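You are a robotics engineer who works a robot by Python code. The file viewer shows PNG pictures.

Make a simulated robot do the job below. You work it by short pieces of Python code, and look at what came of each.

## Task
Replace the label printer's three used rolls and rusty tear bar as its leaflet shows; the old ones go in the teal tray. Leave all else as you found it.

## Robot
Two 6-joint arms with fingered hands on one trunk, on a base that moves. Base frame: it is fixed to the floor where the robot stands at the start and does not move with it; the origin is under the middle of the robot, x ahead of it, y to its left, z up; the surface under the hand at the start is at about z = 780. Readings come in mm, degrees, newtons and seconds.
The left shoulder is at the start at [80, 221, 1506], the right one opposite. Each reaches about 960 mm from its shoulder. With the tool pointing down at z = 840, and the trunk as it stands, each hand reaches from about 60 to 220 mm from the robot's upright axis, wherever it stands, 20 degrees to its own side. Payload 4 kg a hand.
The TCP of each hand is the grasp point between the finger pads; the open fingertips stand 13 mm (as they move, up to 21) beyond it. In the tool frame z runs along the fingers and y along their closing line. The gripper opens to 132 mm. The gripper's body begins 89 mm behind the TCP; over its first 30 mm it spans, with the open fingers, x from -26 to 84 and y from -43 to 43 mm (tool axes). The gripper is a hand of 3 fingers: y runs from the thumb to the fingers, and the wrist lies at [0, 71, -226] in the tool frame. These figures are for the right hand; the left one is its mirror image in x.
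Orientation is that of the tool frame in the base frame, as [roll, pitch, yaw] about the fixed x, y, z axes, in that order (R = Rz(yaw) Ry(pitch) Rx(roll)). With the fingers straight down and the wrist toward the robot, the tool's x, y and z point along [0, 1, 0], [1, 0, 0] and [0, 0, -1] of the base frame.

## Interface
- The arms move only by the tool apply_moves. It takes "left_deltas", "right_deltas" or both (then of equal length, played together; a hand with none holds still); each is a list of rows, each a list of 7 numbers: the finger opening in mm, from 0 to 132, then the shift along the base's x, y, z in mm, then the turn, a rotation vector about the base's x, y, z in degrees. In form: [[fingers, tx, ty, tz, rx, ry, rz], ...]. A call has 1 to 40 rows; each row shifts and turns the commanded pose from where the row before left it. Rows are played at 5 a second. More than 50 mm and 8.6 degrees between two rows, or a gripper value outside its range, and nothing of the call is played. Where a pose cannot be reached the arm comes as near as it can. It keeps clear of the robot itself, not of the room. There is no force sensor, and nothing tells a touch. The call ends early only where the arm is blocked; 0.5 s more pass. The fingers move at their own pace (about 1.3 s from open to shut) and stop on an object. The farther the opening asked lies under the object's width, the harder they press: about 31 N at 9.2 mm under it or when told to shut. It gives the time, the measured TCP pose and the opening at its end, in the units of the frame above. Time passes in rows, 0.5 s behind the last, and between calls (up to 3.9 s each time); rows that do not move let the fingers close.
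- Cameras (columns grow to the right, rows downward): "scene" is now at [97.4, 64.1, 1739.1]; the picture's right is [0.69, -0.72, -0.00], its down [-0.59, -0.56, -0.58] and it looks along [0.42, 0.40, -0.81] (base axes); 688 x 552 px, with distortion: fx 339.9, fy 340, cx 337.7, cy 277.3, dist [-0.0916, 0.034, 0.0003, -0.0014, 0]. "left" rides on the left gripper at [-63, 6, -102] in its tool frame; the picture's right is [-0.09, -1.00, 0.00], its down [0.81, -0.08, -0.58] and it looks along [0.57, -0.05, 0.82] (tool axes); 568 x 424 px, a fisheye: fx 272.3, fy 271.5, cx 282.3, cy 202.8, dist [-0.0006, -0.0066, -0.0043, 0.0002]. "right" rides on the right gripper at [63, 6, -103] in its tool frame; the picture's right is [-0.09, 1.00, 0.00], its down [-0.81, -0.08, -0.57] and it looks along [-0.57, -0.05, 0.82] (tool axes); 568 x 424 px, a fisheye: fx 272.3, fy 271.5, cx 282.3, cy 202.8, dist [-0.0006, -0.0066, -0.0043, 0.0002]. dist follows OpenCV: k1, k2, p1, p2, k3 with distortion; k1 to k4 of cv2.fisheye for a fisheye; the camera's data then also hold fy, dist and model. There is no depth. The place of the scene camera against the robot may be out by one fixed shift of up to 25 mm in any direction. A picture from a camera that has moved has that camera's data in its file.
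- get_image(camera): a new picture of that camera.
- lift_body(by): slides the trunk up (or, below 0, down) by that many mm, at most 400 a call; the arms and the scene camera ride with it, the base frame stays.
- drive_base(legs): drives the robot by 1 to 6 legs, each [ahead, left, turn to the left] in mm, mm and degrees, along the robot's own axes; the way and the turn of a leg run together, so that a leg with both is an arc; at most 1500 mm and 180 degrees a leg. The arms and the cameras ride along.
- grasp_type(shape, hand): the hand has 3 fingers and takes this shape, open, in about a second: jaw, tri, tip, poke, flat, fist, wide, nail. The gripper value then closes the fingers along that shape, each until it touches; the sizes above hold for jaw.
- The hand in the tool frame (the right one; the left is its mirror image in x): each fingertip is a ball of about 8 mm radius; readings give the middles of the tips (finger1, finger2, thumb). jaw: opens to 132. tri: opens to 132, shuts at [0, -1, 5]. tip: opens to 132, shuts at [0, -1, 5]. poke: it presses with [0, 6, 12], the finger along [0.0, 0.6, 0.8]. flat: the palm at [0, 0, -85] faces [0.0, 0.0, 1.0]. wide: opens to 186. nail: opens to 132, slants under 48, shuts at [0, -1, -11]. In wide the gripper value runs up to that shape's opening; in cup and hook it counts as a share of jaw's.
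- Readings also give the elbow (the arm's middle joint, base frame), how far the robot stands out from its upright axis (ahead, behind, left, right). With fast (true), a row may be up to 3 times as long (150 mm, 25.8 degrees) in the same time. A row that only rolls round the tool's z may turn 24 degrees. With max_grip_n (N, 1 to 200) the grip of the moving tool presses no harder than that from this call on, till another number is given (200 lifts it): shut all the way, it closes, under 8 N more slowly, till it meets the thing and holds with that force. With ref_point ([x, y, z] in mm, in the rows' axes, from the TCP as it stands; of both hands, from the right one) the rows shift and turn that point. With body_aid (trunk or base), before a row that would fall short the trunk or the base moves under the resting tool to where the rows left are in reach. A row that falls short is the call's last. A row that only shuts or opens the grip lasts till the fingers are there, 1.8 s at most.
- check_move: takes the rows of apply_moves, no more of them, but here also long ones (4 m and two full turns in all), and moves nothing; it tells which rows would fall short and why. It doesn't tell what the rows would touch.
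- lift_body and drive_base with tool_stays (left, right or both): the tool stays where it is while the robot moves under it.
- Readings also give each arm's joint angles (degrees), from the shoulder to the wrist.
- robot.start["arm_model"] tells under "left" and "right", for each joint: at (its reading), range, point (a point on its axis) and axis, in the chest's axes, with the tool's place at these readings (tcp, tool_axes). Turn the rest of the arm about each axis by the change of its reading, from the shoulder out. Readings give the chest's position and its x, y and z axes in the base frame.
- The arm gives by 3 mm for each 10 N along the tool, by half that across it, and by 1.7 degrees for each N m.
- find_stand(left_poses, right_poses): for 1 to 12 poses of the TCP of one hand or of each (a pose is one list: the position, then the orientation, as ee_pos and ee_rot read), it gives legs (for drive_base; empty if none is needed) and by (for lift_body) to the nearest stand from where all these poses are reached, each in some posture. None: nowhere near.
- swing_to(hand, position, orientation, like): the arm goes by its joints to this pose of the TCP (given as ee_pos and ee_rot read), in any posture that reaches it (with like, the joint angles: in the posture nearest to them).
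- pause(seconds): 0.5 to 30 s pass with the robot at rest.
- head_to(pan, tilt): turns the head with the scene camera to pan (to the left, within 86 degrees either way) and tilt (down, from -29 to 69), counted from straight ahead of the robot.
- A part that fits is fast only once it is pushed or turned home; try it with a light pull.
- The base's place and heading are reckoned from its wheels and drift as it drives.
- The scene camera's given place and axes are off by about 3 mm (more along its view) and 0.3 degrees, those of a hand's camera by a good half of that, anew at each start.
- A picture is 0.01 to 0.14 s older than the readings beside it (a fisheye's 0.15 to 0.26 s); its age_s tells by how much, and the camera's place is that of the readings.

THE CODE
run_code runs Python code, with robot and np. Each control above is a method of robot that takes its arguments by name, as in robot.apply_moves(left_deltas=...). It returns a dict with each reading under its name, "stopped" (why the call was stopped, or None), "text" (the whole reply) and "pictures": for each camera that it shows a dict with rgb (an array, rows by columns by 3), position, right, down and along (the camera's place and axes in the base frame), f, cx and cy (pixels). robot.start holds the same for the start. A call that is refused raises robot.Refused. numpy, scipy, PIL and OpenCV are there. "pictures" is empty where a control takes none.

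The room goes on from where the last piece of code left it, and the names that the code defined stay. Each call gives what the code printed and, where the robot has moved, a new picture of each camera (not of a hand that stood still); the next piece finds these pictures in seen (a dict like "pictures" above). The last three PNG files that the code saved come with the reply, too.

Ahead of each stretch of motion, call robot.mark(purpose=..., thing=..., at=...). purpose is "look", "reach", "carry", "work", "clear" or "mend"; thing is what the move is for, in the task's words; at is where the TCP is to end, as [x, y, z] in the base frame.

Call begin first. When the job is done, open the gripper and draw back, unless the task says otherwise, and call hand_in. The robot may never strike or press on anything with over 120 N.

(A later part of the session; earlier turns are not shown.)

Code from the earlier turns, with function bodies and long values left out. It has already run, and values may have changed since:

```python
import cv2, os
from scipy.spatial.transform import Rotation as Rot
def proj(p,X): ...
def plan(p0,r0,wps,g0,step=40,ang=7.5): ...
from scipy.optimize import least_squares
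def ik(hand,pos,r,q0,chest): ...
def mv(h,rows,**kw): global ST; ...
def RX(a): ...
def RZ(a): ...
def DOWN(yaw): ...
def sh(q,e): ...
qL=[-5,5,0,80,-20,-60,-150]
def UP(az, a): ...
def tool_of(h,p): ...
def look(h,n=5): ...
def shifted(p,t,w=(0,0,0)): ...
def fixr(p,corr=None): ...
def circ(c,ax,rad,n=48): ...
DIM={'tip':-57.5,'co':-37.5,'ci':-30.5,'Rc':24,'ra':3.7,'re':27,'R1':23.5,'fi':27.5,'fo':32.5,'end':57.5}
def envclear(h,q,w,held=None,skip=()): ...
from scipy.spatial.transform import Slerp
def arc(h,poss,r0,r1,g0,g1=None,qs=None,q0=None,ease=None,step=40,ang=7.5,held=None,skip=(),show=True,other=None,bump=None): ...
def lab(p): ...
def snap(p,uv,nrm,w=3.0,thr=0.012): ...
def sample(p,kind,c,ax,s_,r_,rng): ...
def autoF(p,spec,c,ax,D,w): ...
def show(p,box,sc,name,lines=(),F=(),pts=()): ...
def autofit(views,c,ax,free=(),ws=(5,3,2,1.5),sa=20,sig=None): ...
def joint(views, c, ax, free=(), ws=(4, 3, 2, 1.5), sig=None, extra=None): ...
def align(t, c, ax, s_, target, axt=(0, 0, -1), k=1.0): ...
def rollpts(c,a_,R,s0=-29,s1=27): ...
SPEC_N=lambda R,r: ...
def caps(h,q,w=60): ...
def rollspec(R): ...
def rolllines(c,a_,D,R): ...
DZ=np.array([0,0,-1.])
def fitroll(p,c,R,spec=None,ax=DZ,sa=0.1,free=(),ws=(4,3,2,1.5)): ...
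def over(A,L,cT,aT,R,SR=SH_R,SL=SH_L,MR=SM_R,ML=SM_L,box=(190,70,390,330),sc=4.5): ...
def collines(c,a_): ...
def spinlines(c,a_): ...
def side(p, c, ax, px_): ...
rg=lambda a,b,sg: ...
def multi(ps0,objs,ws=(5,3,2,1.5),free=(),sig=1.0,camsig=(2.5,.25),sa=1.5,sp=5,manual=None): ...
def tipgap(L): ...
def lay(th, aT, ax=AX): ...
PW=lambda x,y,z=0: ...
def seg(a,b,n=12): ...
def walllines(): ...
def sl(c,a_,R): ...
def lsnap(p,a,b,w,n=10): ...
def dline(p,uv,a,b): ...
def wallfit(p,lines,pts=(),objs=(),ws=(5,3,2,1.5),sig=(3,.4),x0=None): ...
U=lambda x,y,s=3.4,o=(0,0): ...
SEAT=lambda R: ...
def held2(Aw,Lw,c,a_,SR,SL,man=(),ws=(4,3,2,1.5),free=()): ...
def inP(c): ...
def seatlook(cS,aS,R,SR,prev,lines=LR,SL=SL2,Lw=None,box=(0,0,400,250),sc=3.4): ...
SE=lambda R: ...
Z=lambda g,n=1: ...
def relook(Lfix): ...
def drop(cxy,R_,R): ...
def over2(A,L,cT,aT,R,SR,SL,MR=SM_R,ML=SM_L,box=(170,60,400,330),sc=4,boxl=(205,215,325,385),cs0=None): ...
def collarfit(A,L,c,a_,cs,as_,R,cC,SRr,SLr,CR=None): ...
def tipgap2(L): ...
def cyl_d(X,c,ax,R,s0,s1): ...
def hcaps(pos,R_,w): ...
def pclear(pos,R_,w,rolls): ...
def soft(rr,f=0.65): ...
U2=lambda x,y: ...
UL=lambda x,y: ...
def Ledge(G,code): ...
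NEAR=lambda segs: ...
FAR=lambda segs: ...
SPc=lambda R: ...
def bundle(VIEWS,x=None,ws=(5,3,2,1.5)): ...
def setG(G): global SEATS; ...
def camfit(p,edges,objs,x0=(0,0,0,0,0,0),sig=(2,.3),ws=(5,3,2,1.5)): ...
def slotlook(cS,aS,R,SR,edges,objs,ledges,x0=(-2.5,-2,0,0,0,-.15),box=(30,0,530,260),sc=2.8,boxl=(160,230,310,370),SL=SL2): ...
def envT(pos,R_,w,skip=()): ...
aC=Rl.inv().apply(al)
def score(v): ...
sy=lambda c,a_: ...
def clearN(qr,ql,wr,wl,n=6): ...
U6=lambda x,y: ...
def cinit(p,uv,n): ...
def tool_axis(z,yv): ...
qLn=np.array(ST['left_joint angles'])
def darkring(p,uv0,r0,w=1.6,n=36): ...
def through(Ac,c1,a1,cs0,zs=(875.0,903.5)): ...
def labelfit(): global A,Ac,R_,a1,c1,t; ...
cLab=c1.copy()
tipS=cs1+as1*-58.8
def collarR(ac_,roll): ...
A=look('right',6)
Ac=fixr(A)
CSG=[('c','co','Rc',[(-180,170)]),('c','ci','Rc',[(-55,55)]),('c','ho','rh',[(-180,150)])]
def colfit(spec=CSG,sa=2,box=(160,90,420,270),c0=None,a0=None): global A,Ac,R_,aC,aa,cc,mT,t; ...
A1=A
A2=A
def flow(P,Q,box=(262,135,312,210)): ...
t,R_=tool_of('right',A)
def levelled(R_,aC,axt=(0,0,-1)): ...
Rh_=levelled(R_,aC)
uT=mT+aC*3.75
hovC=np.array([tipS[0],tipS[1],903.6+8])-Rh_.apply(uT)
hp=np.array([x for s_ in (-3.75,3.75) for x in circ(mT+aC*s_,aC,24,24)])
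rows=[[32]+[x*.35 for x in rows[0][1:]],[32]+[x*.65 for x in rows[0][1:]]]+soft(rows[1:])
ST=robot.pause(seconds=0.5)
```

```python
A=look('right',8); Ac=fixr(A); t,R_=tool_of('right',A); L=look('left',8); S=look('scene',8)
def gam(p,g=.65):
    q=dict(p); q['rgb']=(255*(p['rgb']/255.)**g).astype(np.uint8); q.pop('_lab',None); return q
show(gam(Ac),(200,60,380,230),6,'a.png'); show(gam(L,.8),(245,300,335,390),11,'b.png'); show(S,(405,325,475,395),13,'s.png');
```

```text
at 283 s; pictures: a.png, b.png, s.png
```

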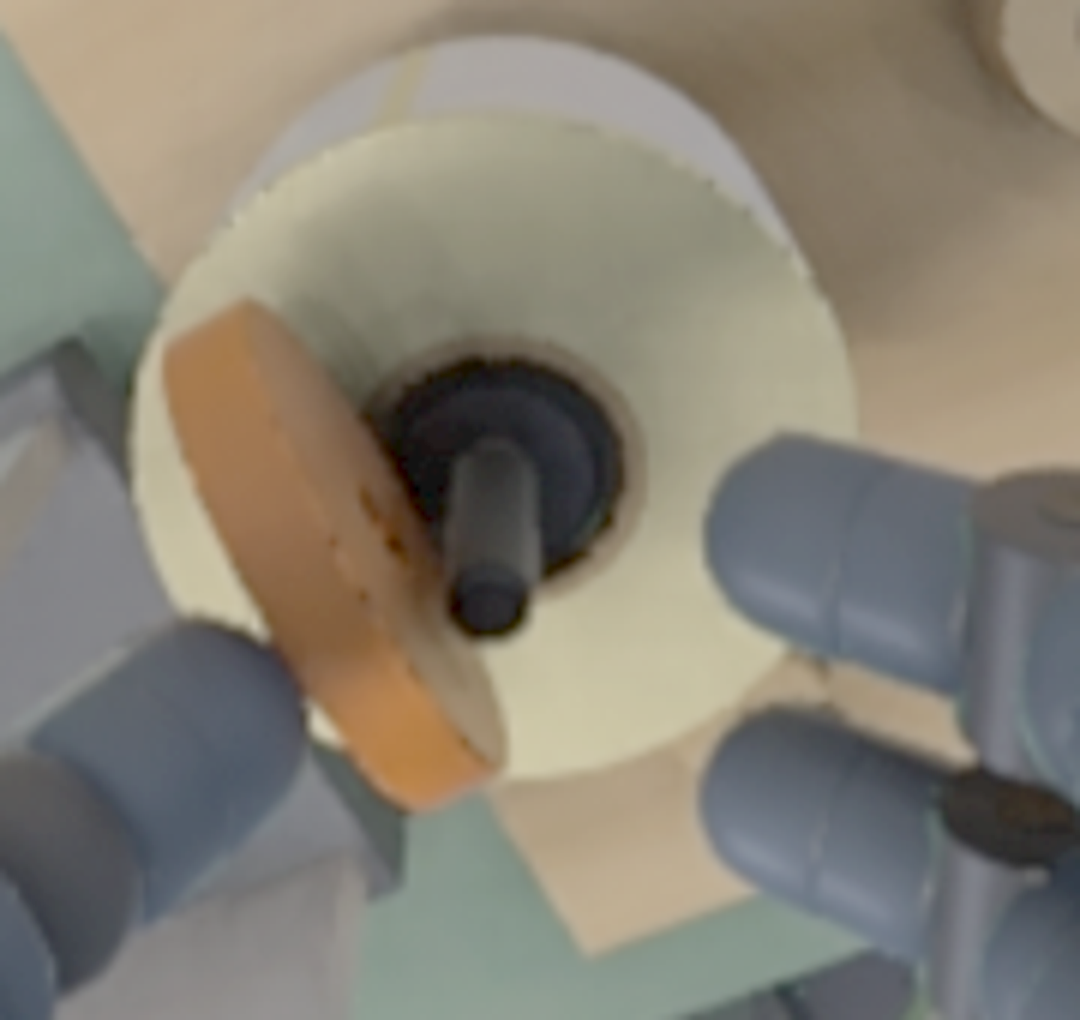

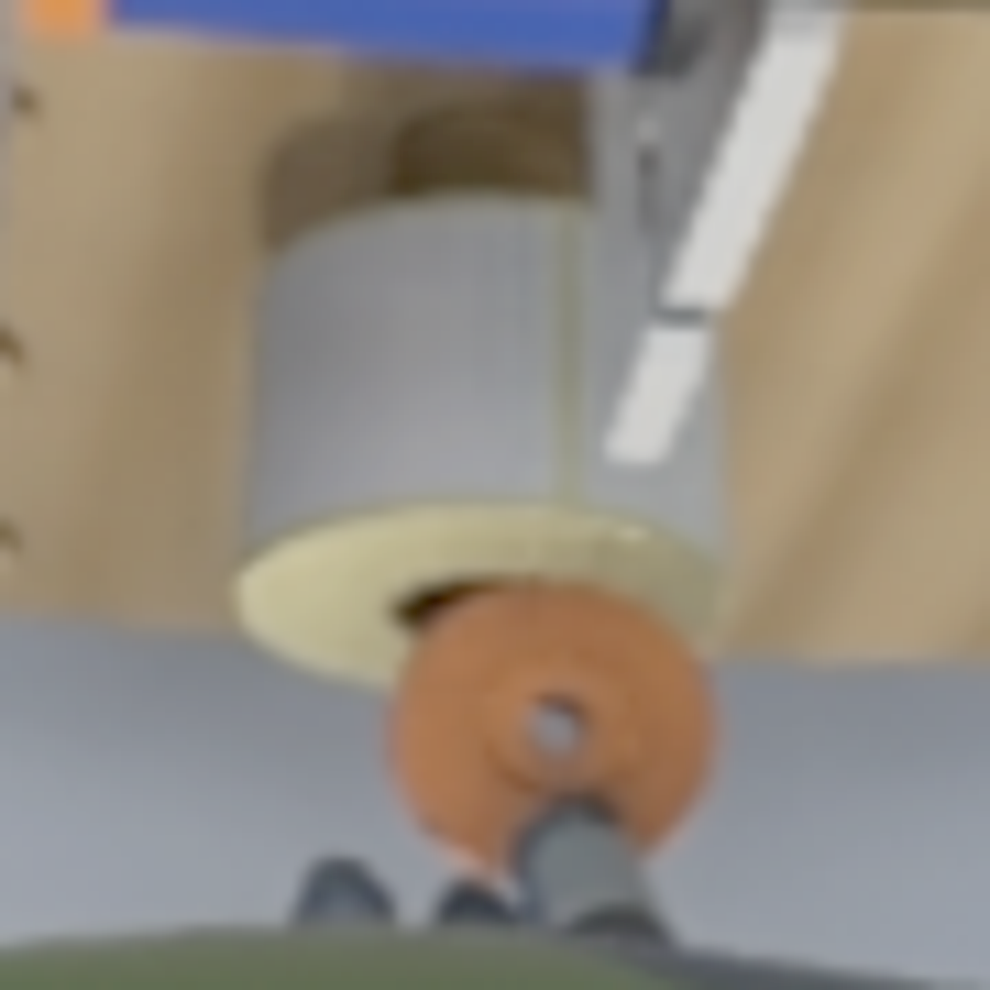

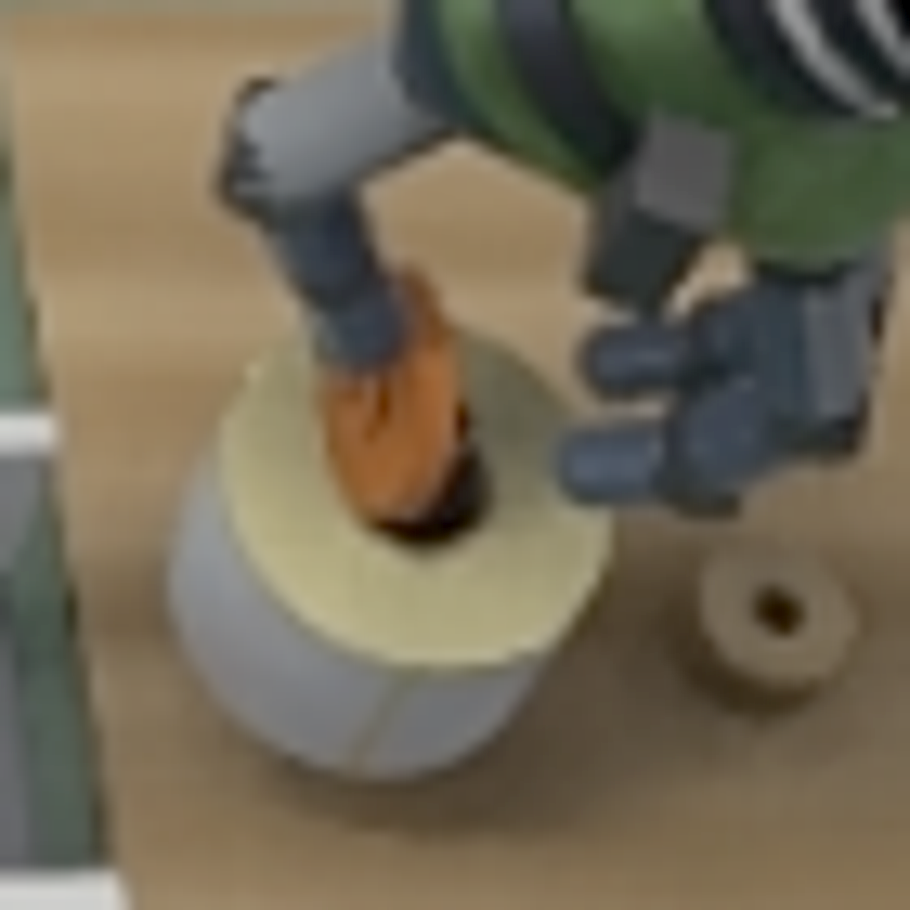

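```python
A_e,L_e,S_e=A,L,S
DIM['Rn']=37.5
SLO=[('c','top','Rn',[(-80,-40),(40,100)]),('c','top','Rk',[(-30,30)]),('c','bot','Rn',[(-40,40)]),('c','tip','ra',[(130,230)]),('s',0,'ra',[(1,-54,-36)])]
cl2,al2,D,F=autofit([(Ac,SLO)],cLab+[0,2,0],DZ,sa=.3,ws=(5,3,2,1.5)); print(cl2)
# hand-picked outline points in the right picture
oR=(200,60); P_=lambda L_: np.array([U(x,y,6,oR) for x,y in L_]).reshape(-1,2)
hubface=P_([(166,360),(168,395),(186,460),(228,550),(268,630),(345,748),(385,792),(412,808)])
under=P_([(245,300),(290,340),(345,402),(400,478),(480,660),(503,730),(500,765),(470,752),(425,705),(380,630),(335,545)])
oL=(245,300); PL=lambda L_: np.array([U(x,y,11,oL) for x,y in L_]).reshape(-1,2)
holeL=PL([(557,724)])[0]; outL=PL([(390,740),(718,725),(550,578),(435,622),(670,615),(430,835),(680,825)])
# left picture shifted so that the label's top agrees
SLL=[('c','top','Rn',[(-80,80),(-130,-90)]),('s',0,'Rn',[(1,-20,10),(-1,-20,10)])]
cl3,_,D3,F3=autofit([(L,[('c','top','Rn',[(-80,80)]),('s',0,'Rn',[(1,-20,10),(-1,-20,10)]),('c','bot','Rn',[(-50,50)])])],cLab,DZ,sa=.3,ws=(4,3,2,1.5)); print('left',cl3)
dL=cl2-cl3; v=cl3-L['position']; v/=np.linalg.norm(v); dL-=v*(dL@v); Ls_=shifted(L,dL); print(dL)
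def dcirc(p,uv,c,ax,r_):
    X=proj(p,circ(c,ax,r_,400)); return np.array([np.linalg.norm(X-q,axis=1).min() for q in uv])
def un(x): ax=np.array([np.cos(x[4])*np.cos(x[3]),np.cos(x[4])*np.sin(x[3]),np.sin(x[4])]); return x[:3],ax
def res(x):
    m,ax=un(x); th=x[5]/2
    return np.r_[dcirc(Ac,hubface,m-ax*th,ax,24),dcirc(Ac,under[:7],m+ax*th,ax,24),dcirc(Ls_,outL,m-ax*th,ax,24),2*(proj(Ls_,m-ax*(th+2.8))[0]-holeL),(x[5]-7.8)*1.]
o_=least_squares(res,[622,50,899,np.radians(-90),np.radians(-15),7.8],loss='soft_l1',diff_step=1e-4,x_scale=[1,1,1,.02,.02,1]); mE,aE=un(o_.x); print(mE,aE,np.degrees(o_.x[3:5]),o_.x[5],np.sqrt(np.mean(o_.fun**2)))
Lc=[circ(mE+aE*s_,aE,r_) for s_,r_ in ((-3.9,24),(3.9,24),(-6.7,11),(3.9,4.5))]
show(gam(Ac),(200,60,380,230),6,'a.png',Lc+rolllines(cl2,DZ,DIM,37.5)[:2]); show(gam(Ls_,.8),(245,300,335,390),11,'b.png',Lc+rolllines(cl2,DZ,DIM,37.5)[:1]); 
tips=[t+R_.apply(x) for x in ST['right_fingertips']]
for x in tips: d_=x-mE; print(x,'axial',d_@aE,'radial',np.linalg.norm(d_-aE*(d_@aE)))
d_=cl2+[0,0,58.8]-mE; print('tip axial',d_@aE,'radial',np.linalg.norm(d_-aE*(d_@aE)))
```

```text
rms px 0.40657509870571834 sd [0.11 0.12 0.44 0.16 0.17] {}
[613.56  35.93 845.53]
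rms px 0.4324887541247532 sd [0.32 1.97 1.23 0.27 0.56] {}
left [610.65  31.19 844.39]
[ 3.46  0.89 -0.78]
[621.9   46.18 899.52] [ 0.01 -0.99 -0.15] [-89.22  -8.72] 8.014763806173349 0.5556888832164537
[617.55   7.14 921.91] axial 35.13521064816051 radial 28.469543945878897
[595.07  16.93 922.25] axial 25.099428282756705 radial 38.23618686805199
[623.49  56.07 924.06] axial -13.472556414104176 radial 22.82627539656939
tip axial 9.29442523488127 radial 10.556911796748544
at 283 s; pictures: a.png, b.png
```

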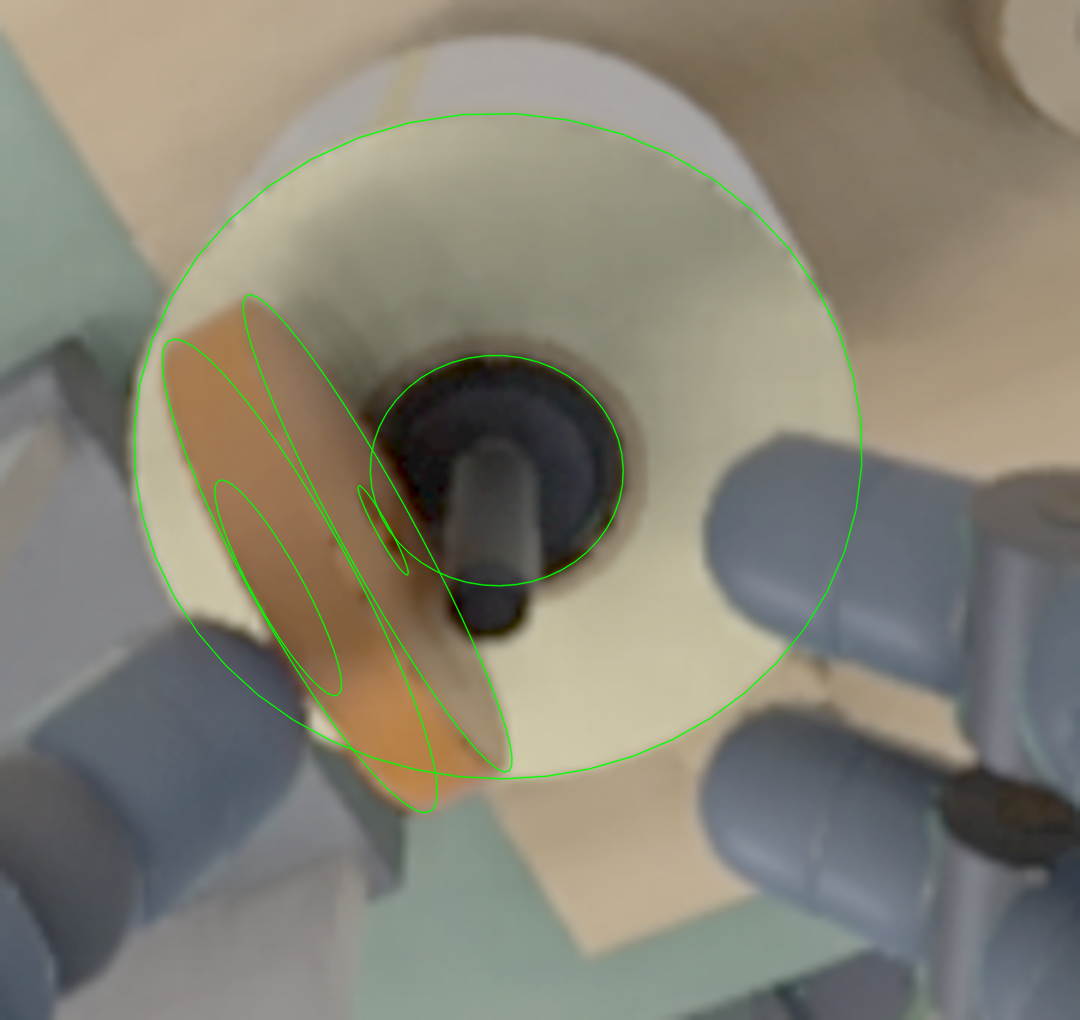

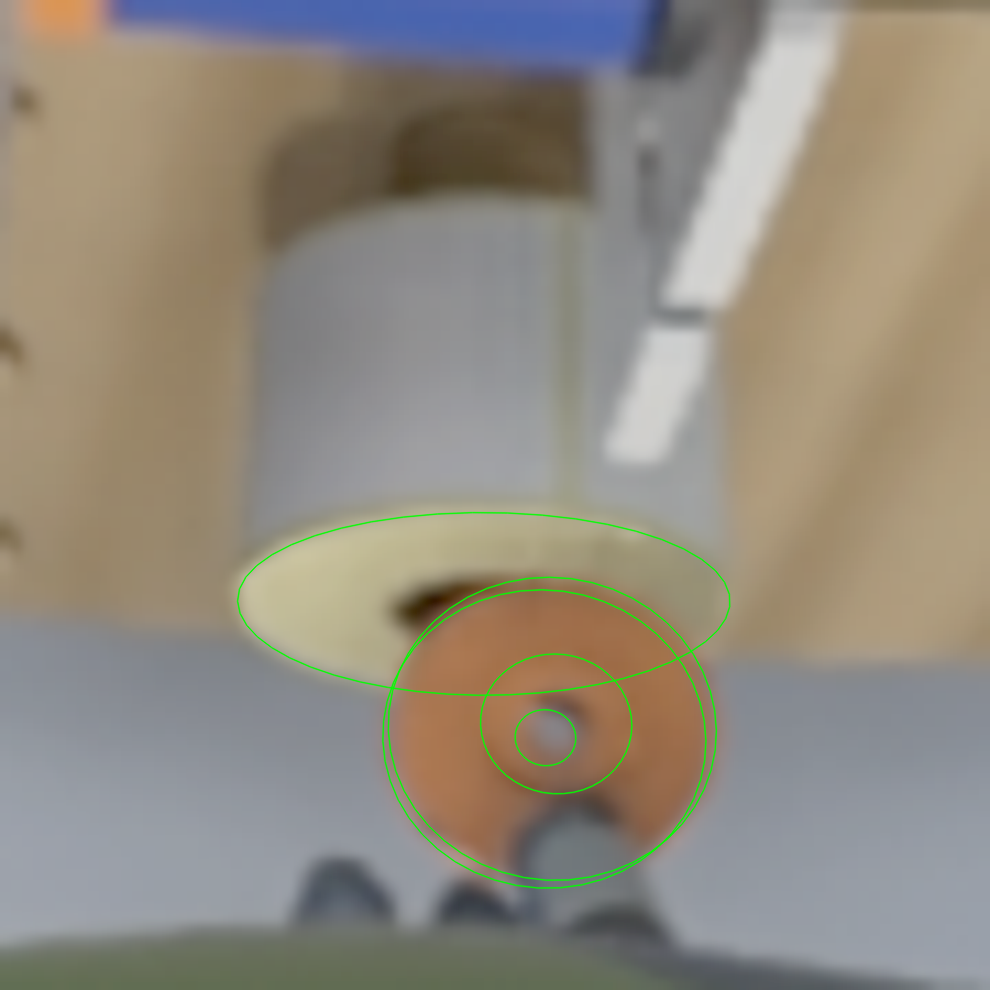

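```python
ch=tuple(ST['chest position']); qR=np.array(ST['right_joint angles']); qLn=np.array(ST['left_joint angles'])
def pinchR(aE,phi):
    y=aE/np.linalg.norm(aE); z=np.array([np.sin(np.radians(phi)),0,-np.cos(np.radians(phi))]); z-=y*(z@y); z/=np.linalg.norm(z); return Rot.from_matrix(np.c_[np.cross(y,z),y,z])
for phi in (-5,0,5,10):
    Rp=pinchR(aE,phi); p=mE-Rp.apply([0,0,21.5]); q,e=ik('right',p,Rp,qR,ch); q2,e2=ik('right',p+[0,0,40],Rp,q,ch); print(phi,np.round(p,1),sh(q,e),sh(q2,e2))
print(DOWN(-90).as_matrix().round(2))
for beta in (35,45,55,65):
  for psi in (-15,0,15):
    for H in ([625,90,975],):
        Rr=RZ(psi)*RX(beta)*UP(0,90); pr=np.array(H)-Rr.apply([0,0,21.5]); q,e=ik('right',pr,Rr,qR,ch)
        Rl=RZ(psi)*RX(beta-90)*DOWN(-90); pl=np.array(H)-Rl.apply([0,1.4,3.5]); ql,el=ik('left',pl,Rl,qL,ch)
        print(beta,psi,np.round(Rr.apply([0,1,0])@Rl.apply([0,0,1]),2),sh(q,e),sh(ql,el),envclear('right',q,40)[0],envclear('left',ql,56)[0])
for yaw in (-90,-100,-110,-120):
    ql,el=ik('left',np.array([612,34,884.]),DOWN(yaw),qL,ch); ql2,el2=ik('left',np.array([612,34,925.]),DOWN(yaw),qL,ch); print(yaw,sh(ql,el),sh(ql2,el2))
```

```text
-5 [623.8  43.  920.7] [15, 13, 0, 92, 51, -115, 95] ERR 1 [14, 13, 0, 97, 53, -115, 100] ERR 21
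0 [621.9  42.9 920.8] [16, 10, 0, 96, 51, -113, 92] [15, 10, 0, 102, 53, -115, 97] ERR 8
5 [620.   42.9 920.7] [16, 7, 0, 100, 52, -110, 89] [16, 8, 0, 105, 54, -114, 94]
10 [618.2  42.9 920.4] [17, 3, 0, 104, 52, -107, 85] [17, 5, 0, 109, 54, -111, 91]
[[ 0. -1. -0.]
 [-1. -0. -0.]
 [ 0.  0. -1.]]
35 -15 1.0 [23, 5, 0, 103, 78, -102, 106] [-27, 12, 0, 89, 40, -48, -159] (63, 'f1a', 'spindle') (73, 'f1a', 'printer')
35 0 1.0 [21, 12, 0, 94, 80, -114, 101] [-32, 6, 0, 97, 18, -40, -133] (62, 'f2a', 'spindle') (73, 'f1a', 'printer')
35 15 1.0 [16, 16, 0, 88, 79, -115, 97] ERR 55 [-38, 2, 0, 101, -12, -40, -100] (68, 'f2m', 'spindle') (71, 'f1a', 'spindle')
45 -15 1.0 [27, 5, 0, 97, 87, -102, 101] [-30, 13, 0, 92, 26, -54, -153] (58, 'f1a', 'spindle') (74, 'f1a', 'printer')
45 0 1.0 [24, 13, 0, 86, 89, -115, 98] [-35, 9, 0, 98, 6, -50, -129] (57, 'f2a', 'spindle') (74, 'f1a', 'printer')
45 15 1.0 [18, 17, 0, 81, 87, -115, 96] ERR 59 [-40, 6, 0, 101, -16, -53, -104] (66, 'f2m', 'spindle') (73, 'f1a', 'spindle')
55 -15 1.0 [29, 5, 0, 90, 96, -104, 96] [-34, 15, 0, 93, 14, -60, -150] (50, 'f1m', 'spindle') (76, 'f1a', 'printer')
55 0 1.0 [26, 14, 0, 78, 96, -115, 95] ERR 5 [-38, 12, 0, 98, -3, -59, -129] (50, 'f2m', 'spindle') (76, 'f1a', 'printer')
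55 15 1.0 [20, 18, 0, 75, 95, -115, 96] ERR 65 [-43, 11, 0, 100, -20, -63, -108] (65, 'f2m', 'spindle') (75, 'f1a', 'spindle')
65 -15 1.0 [31, 6, 0, 81, 105, -106, 92] [-38, 18, 0, 93, 3, -65, -148] (41, 'f1m', 'spindle') (77, 'f1a', 'printer')
65 0 1.0 [27, 15, 0, 71, 104, -115, 93] ERR 14 [-41, 16, 0, 96, -11, -67, -129] (44, 'f2m', 'spindle') (77, 'f1a', 'printer')
65 15 1.0 [21, 18, 0, 69, 103, -115, 96] ERR 72 [-45, 16, 0, 96, -24, -73, -112] (62, 'f2b', 'spindle') (74, 'f2a', 'spindle')
-90 [-54, 33, 0, 58, -34, -68, -120] [-54, 32, 0, 66, -32, -74, -124]
-100 [-53, 31, 0, 61, -29, -64, -131] [-53, 31, 0, 68, -28, -70, -134]
-110 [-52, 29, 0, 64, -23, -60, -142] [-52, 29, 0, 71, -22, -66, -145]
-120 [-51, 28, 0, 66, -16, -57, -155] [-51, 28, 0, 72, -15, -63, -157]
at 283 s; pictures: none, as the robot has not moved
```

```python
t,R_=tool_of('right',A_e); Rp=pinchR(aE,4); thT=np.array([0,-24.0,4.2])
th0=t+R_.apply(thT); th1=mE+Rp.apply([0,-15.3,-17.6]); print(th0,th1)
sl_=Slerp([0,1],Rot.concatenate([R_,Rp])); wps=[]
for f,g_,h_ in ((.12,.6,0),(.4,1,.15),(.7,1,.5),(.92,1,.85),(1,1,1)):
    d_=th1-th0; ax_=aE*(d_@aE); th=th0+ax_*g_+(d_-ax_)*h_; Rk=sl_(f); wps.append((th-Rk.apply(thT),Rk,32,49))
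rows=plan(t,R_,wps,32,ang=8.5); print(np.round(rows,1))
robot.mark(purpose='mend',thing='orange collar standing on the label roll',at=[float(x) for x in wps[-1][0]])
mv('right',rows); ST=robot.pause(seconds=0.5)
A=look('right',6); Ac=fixr(A); t,R_=tool_of('right',A); L=look('left',6)
Lc=[circ(mE+aE*s_,aE,r_) for s_,r_ in ((-4,24),(4,24),(-6.8,11))]
show(gam(Ac),(190,70,380,240),5.5,'a.png',Lc+[circ(cl2+[0,0,58.8],DZ,3.7)]); show(gam(L,.8),(245,300,335,390),11,'b.png'); print(ST['right_fingertips'])
```

```text
[623.78  56.28 924.06] [620.49  58.62 919.19]
[[32.   1.   0.6 -0.3  0.8 -0.8  2.6]
 [32.   1.9 -0.  -1.6  1.8 -1.8  6. ]
 [32.   1.5 -0.3 -2.7  1.9 -2.   6.5]
 [32.   0.8  0.1 -2.4  1.4 -1.4  4.7]
 [32.   0.2  0.1 -1.   0.5 -0.5  1.7]]
right t 284.3 [620.8, 33.2, 918.7] [-171.1, -4.0, 0.1] w 31.9 q [17.7, 7.3, 0.0, 99.1, 51.8, -111.5, 88.1]
[[12.0, 24.1, 5.0], [-12.0, 23.6, 6.4], [0.1, -25.2, 3.9]]
at 285 s; pictures: scene, right, a.png, b.png
```

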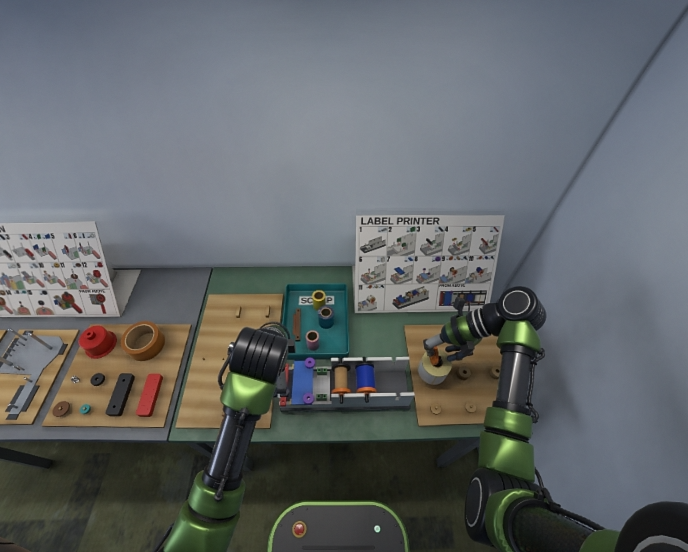

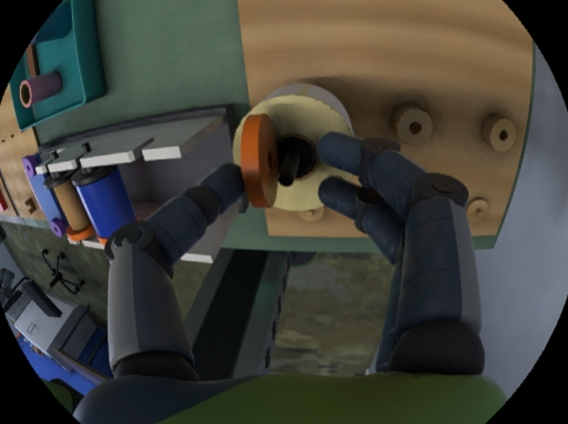

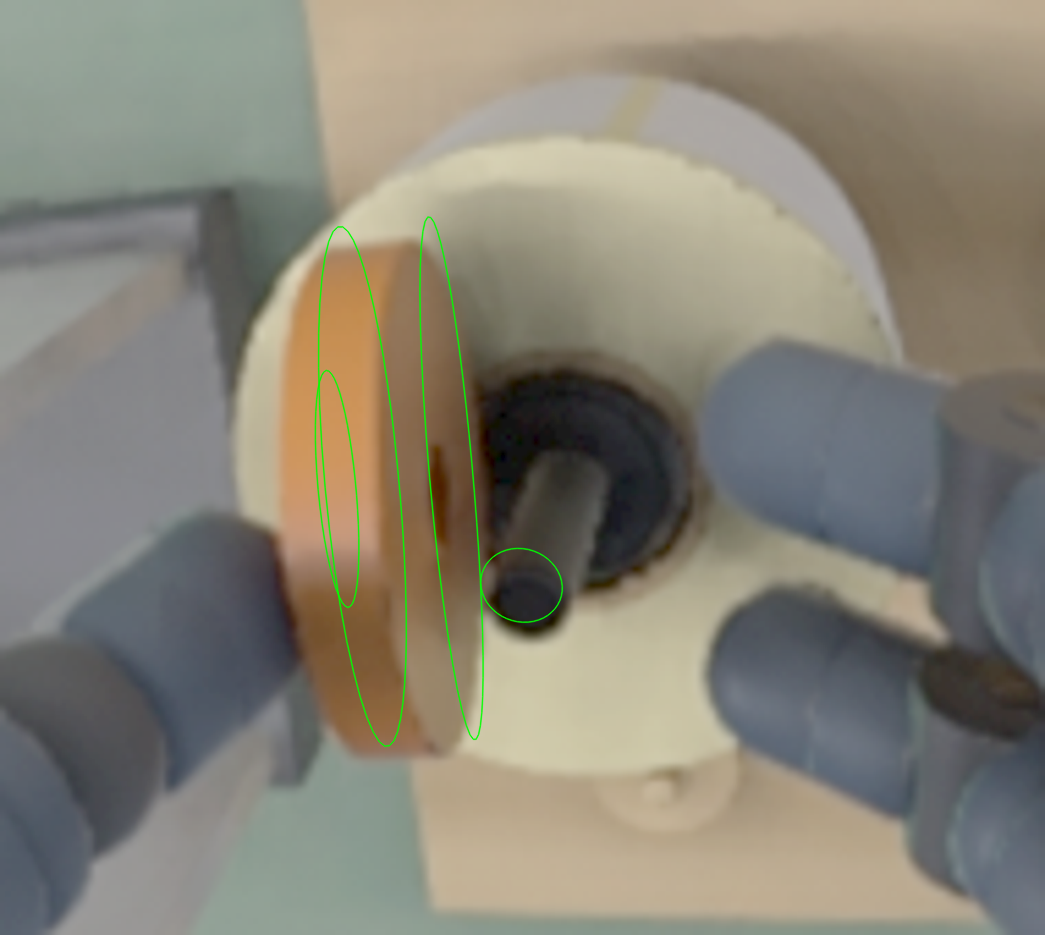

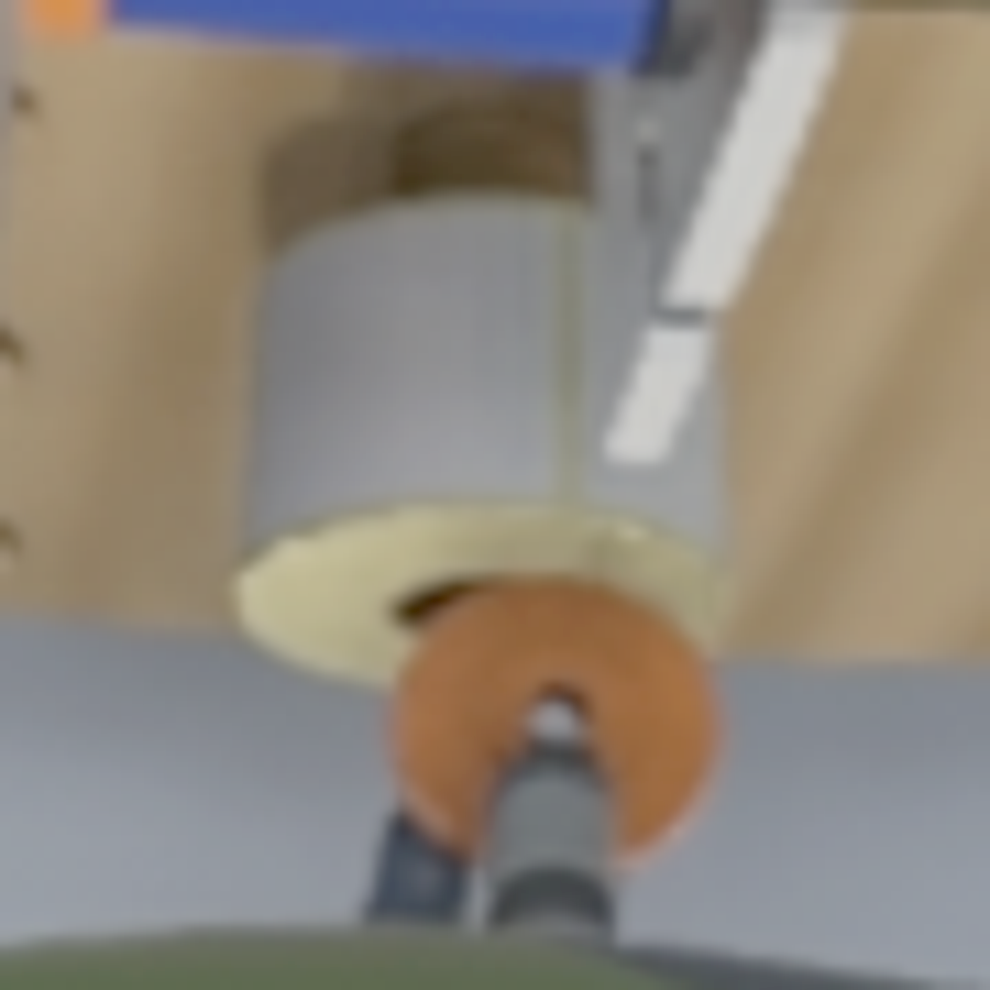

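```python
cl4,_,D,F=autofit([(Ac,[('c','top','Rn',[(-60,10)]),('c','top','Rn',[(150,210)]),('c','top','Rk',[(-30,30)]),('c','bot','Rn',[(-40,40)]),('c','tip','ra',[(130,230)])])],cl2+[-1.5,-1,0],DZ,sa=.3,ws=(5,3,2,1.5)); print(cl4)
oR=(190,70); P_=lambda L_: np.array([U(x,y,5.5,oR) for x,y in L_]).reshape(-1,2)
hubface=P_([(322,252),(296,290),(282,360),(279,450),(286,570),(302,660),(325,725),(352,754)])
under=P_([(412,241),(385,290),(378,380),(380,500),(390,620),(410,710),(440,753),(470,725),(482,640),(484,480),(474,370),(450,285)])
holeL=PL([(556,716)])[0]; outL=PL([(390,735),(720,720),(556,572),(435,618),(670,610),(430,830),(680,822)])
Ls_=shifted(L,dL+(cl4-cl2))
def res(x):
    m,ax=un(x); th=4
    return np.r_[dcirc(Ac,hubface,m-ax*th,ax,24),dcirc(Ac,under,m+ax*th,ax,24),dcirc(Ls_,outL,m-ax*th,ax,24),2*(proj(Ls_,m-ax*(th+2.8))[0]-holeL)]
o_=least_squares(res,[620,46,899,np.radians(-90),np.radians(-4)],loss='soft_l1',diff_step=1e-4,x_scale=[1,1,1,.02,.02]); mE2,aE2=un(o_.x); print(mE2,aE2,np.degrees(o_.x[3:5]),np.sqrt(np.mean(o_.fun**2)))
print('in tool',R_.inv().apply(mE2-t),R_.inv().apply(aE2),'axle tip in tool',R_.inv().apply(cl4+[0,0,58.8]-t))
Lc=[circ(mE2+aE2*s_,aE2,r_) for s_,r_ in ((-4,24),(4,24),(-6.8,11),(4,4.5))]
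show(gam(Ac),(190,70,380,240),5.5,'a.png',Lc+[circ(cl4+[0,0,58.8],DZ,3.7)]);
```

```text
rms px 0.28702759147174817 sd [0.17 0.1  0.44 0.15 0.14] {}
[611.51  35.58 845.21]
[619.95  47.74 898.98] [ 0.02 -1.   -0.04] [-88.8   -2.13] 0.4158306756680085
in tool [  0.38 -10.42  21.14] [ 0.02  0.99 -0.12] axle tip in tool [-7.71  0.71 13.72]
at 285 s; pictures: a.png
```

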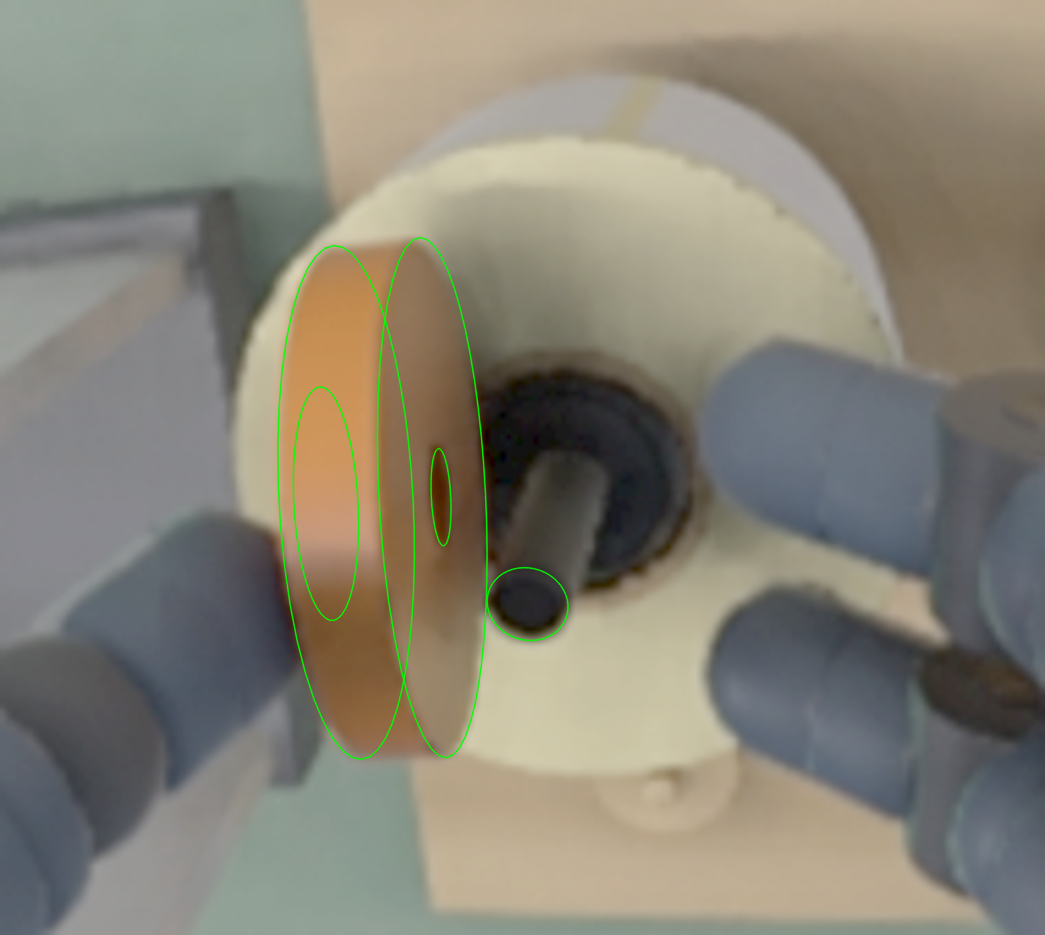

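```python
aP=np.array([0.015,-np.cos(np.radians(3)),-np.sin(np.radians(3))]); Rp=pinchR(aP,3.5)
thw=lambda w: np.array([0,-(w/2+9),4.0])
th0=t+R_.apply(thw(32)); th1=th0+[0.2,-0.4,-0.9]
sl_=Slerp([0,1],Rot.concatenate([R_,Rp])); wps=[]
for f,w in ((.4,28),(.75,24),(1,20),(1,16),(1,12)):
    Rk=sl_(f); wps.append((th0+(th1-th0)*f-Rk.apply(thw(w)),Rk,w,49))
rows=plan(t,R_,wps,32,ang=8.5); print(np.round(rows,1)); print(robot.check_move(right_deltas=rows)['text'])
robot.mark(purpose='mend',thing='orange collar standing on the label roll',at=[float(x) for x in wps[-1][0]])
mv('right',rows,max_grip_n=14); ST=robot.pause(seconds=0.5)
A=look('right',6); Ac=fixr(A); t,R_=tool_of('right',A); L=look('left',6)
Lc=[circ(mE2+aE2*s_,aE2,r_) for s_,r_ in ((-4,24),(4,24))]
show(gam(Ac),(190,70,380,240),5.5,'a.png',Lc); show(gam(L,.8),(245,300,335,390),11,'b.png'); print(ST['right_fingertips'])
```

```text
[[28.   0.1  1.9  0.9 -2.4  0.1  0.1]
 [24.   0.1  1.9  0.7 -2.1  0.1  0.1]
 [20.   0.   2.   0.4 -1.5  0.1  0.1]
 [16.  -0.   2.   0.1  0.   0.   0. ]
 [12.  -0.   2.   0.1  0.   0.   0. ]]
every row is in reach
right fingertips at the last pose, as now bent (base frame): [[632.0, 19.0, 915.0], [609.0, 18.0, 913.0], [620.0, 67.0, 918.0]]
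right t 286.4 [620.2, 43.4, 920.3] [-177.3, -3.7, 1.0] w 14.2 q [13.4, 6.7, 0.0, 102.0, 45.6, -110.6, 90.2]
[[11.8, 12.2, 4.3], [-12.1, 11.0, 3.4], [-0.6, -11.6, 2.8]]
at 287 s; pictures: scene, right, a.png, b.png
```

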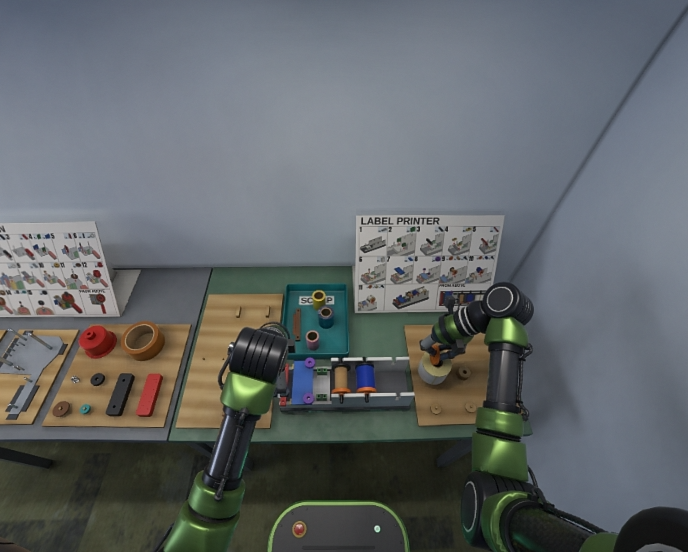

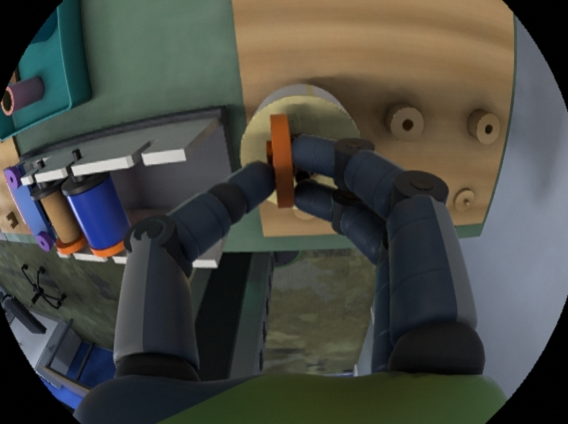

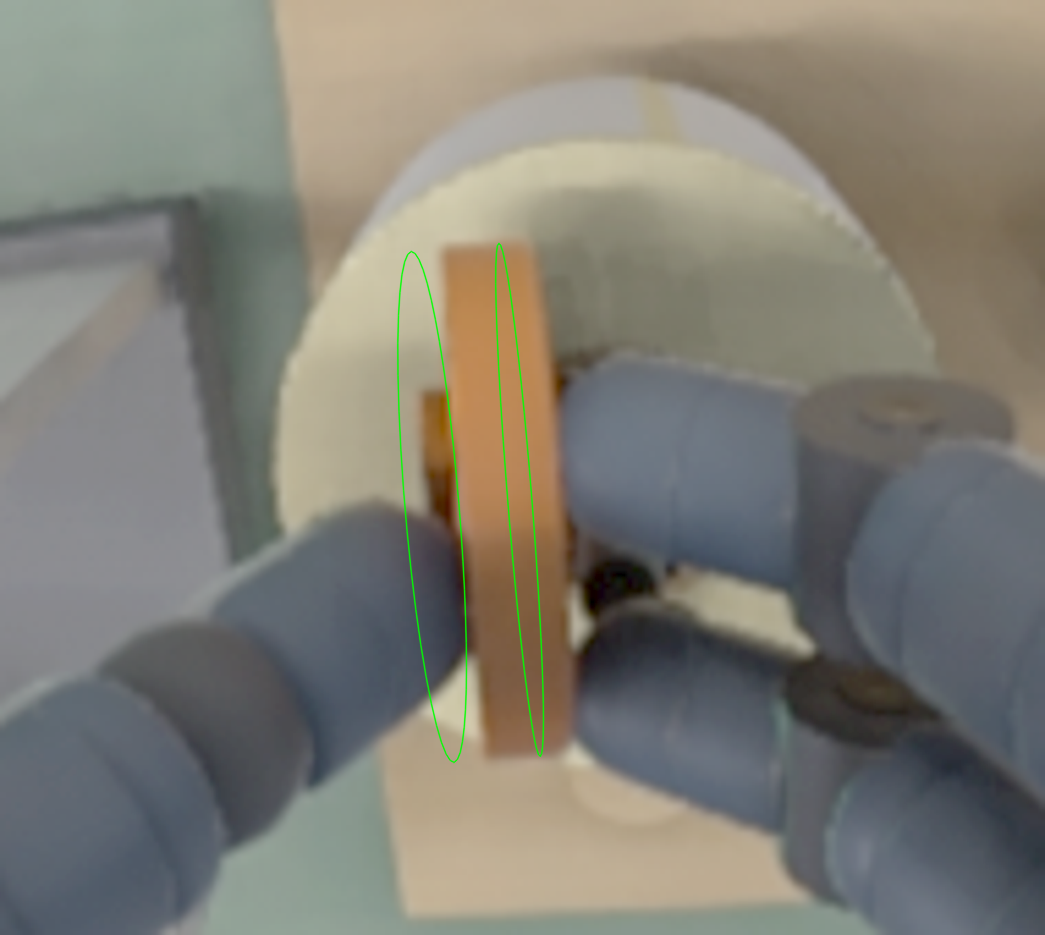

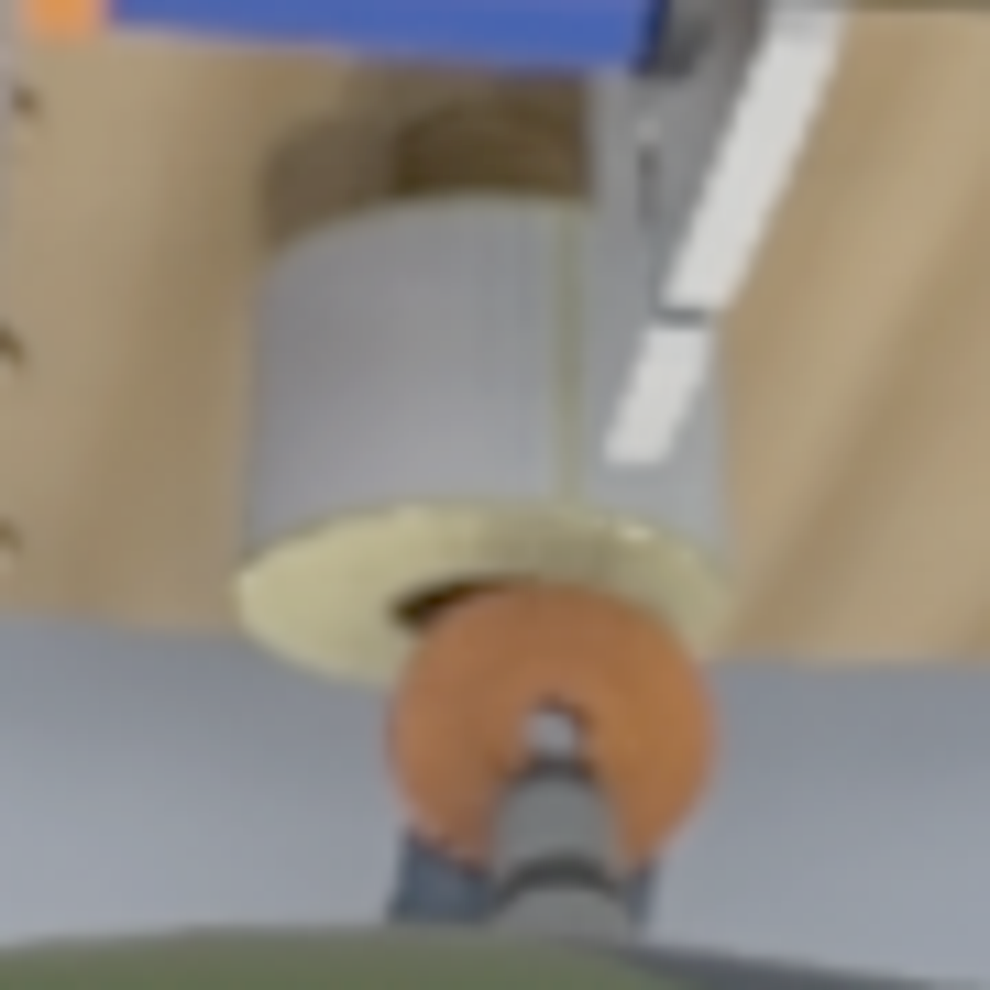

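```python
mv('right',[[12,0,0,-1.2,0,0,0],[12,0,0,0,0,0,0],[0,0,0,0,0,0,0],[0,0,0,0,0,0,0]],max_grip_n=16)
ST=robot.pause(seconds=0.5)
A=look('right',6); Ac=fixr(A); t,R_=tool_of('right',A); L=look('left',6)
show(gam(Ac),(190,70,380,240),5.5,'a.png'); print(ST['right_fingertips'])
```

```text
right t 288.4 [620.3, 42.9, 920.2] [-177.3, -3.7, 1.0] w 8.0 q [13.4, 6.8, 0.0, 101.7, 45.6, -110.5, 90.0]
[[12.1, 11.7, 3.5], [-11.1, 10.3, 4.0], [-0.2, -9.2, 2.3]]
at 289 s; pictures: scene, a.png
```

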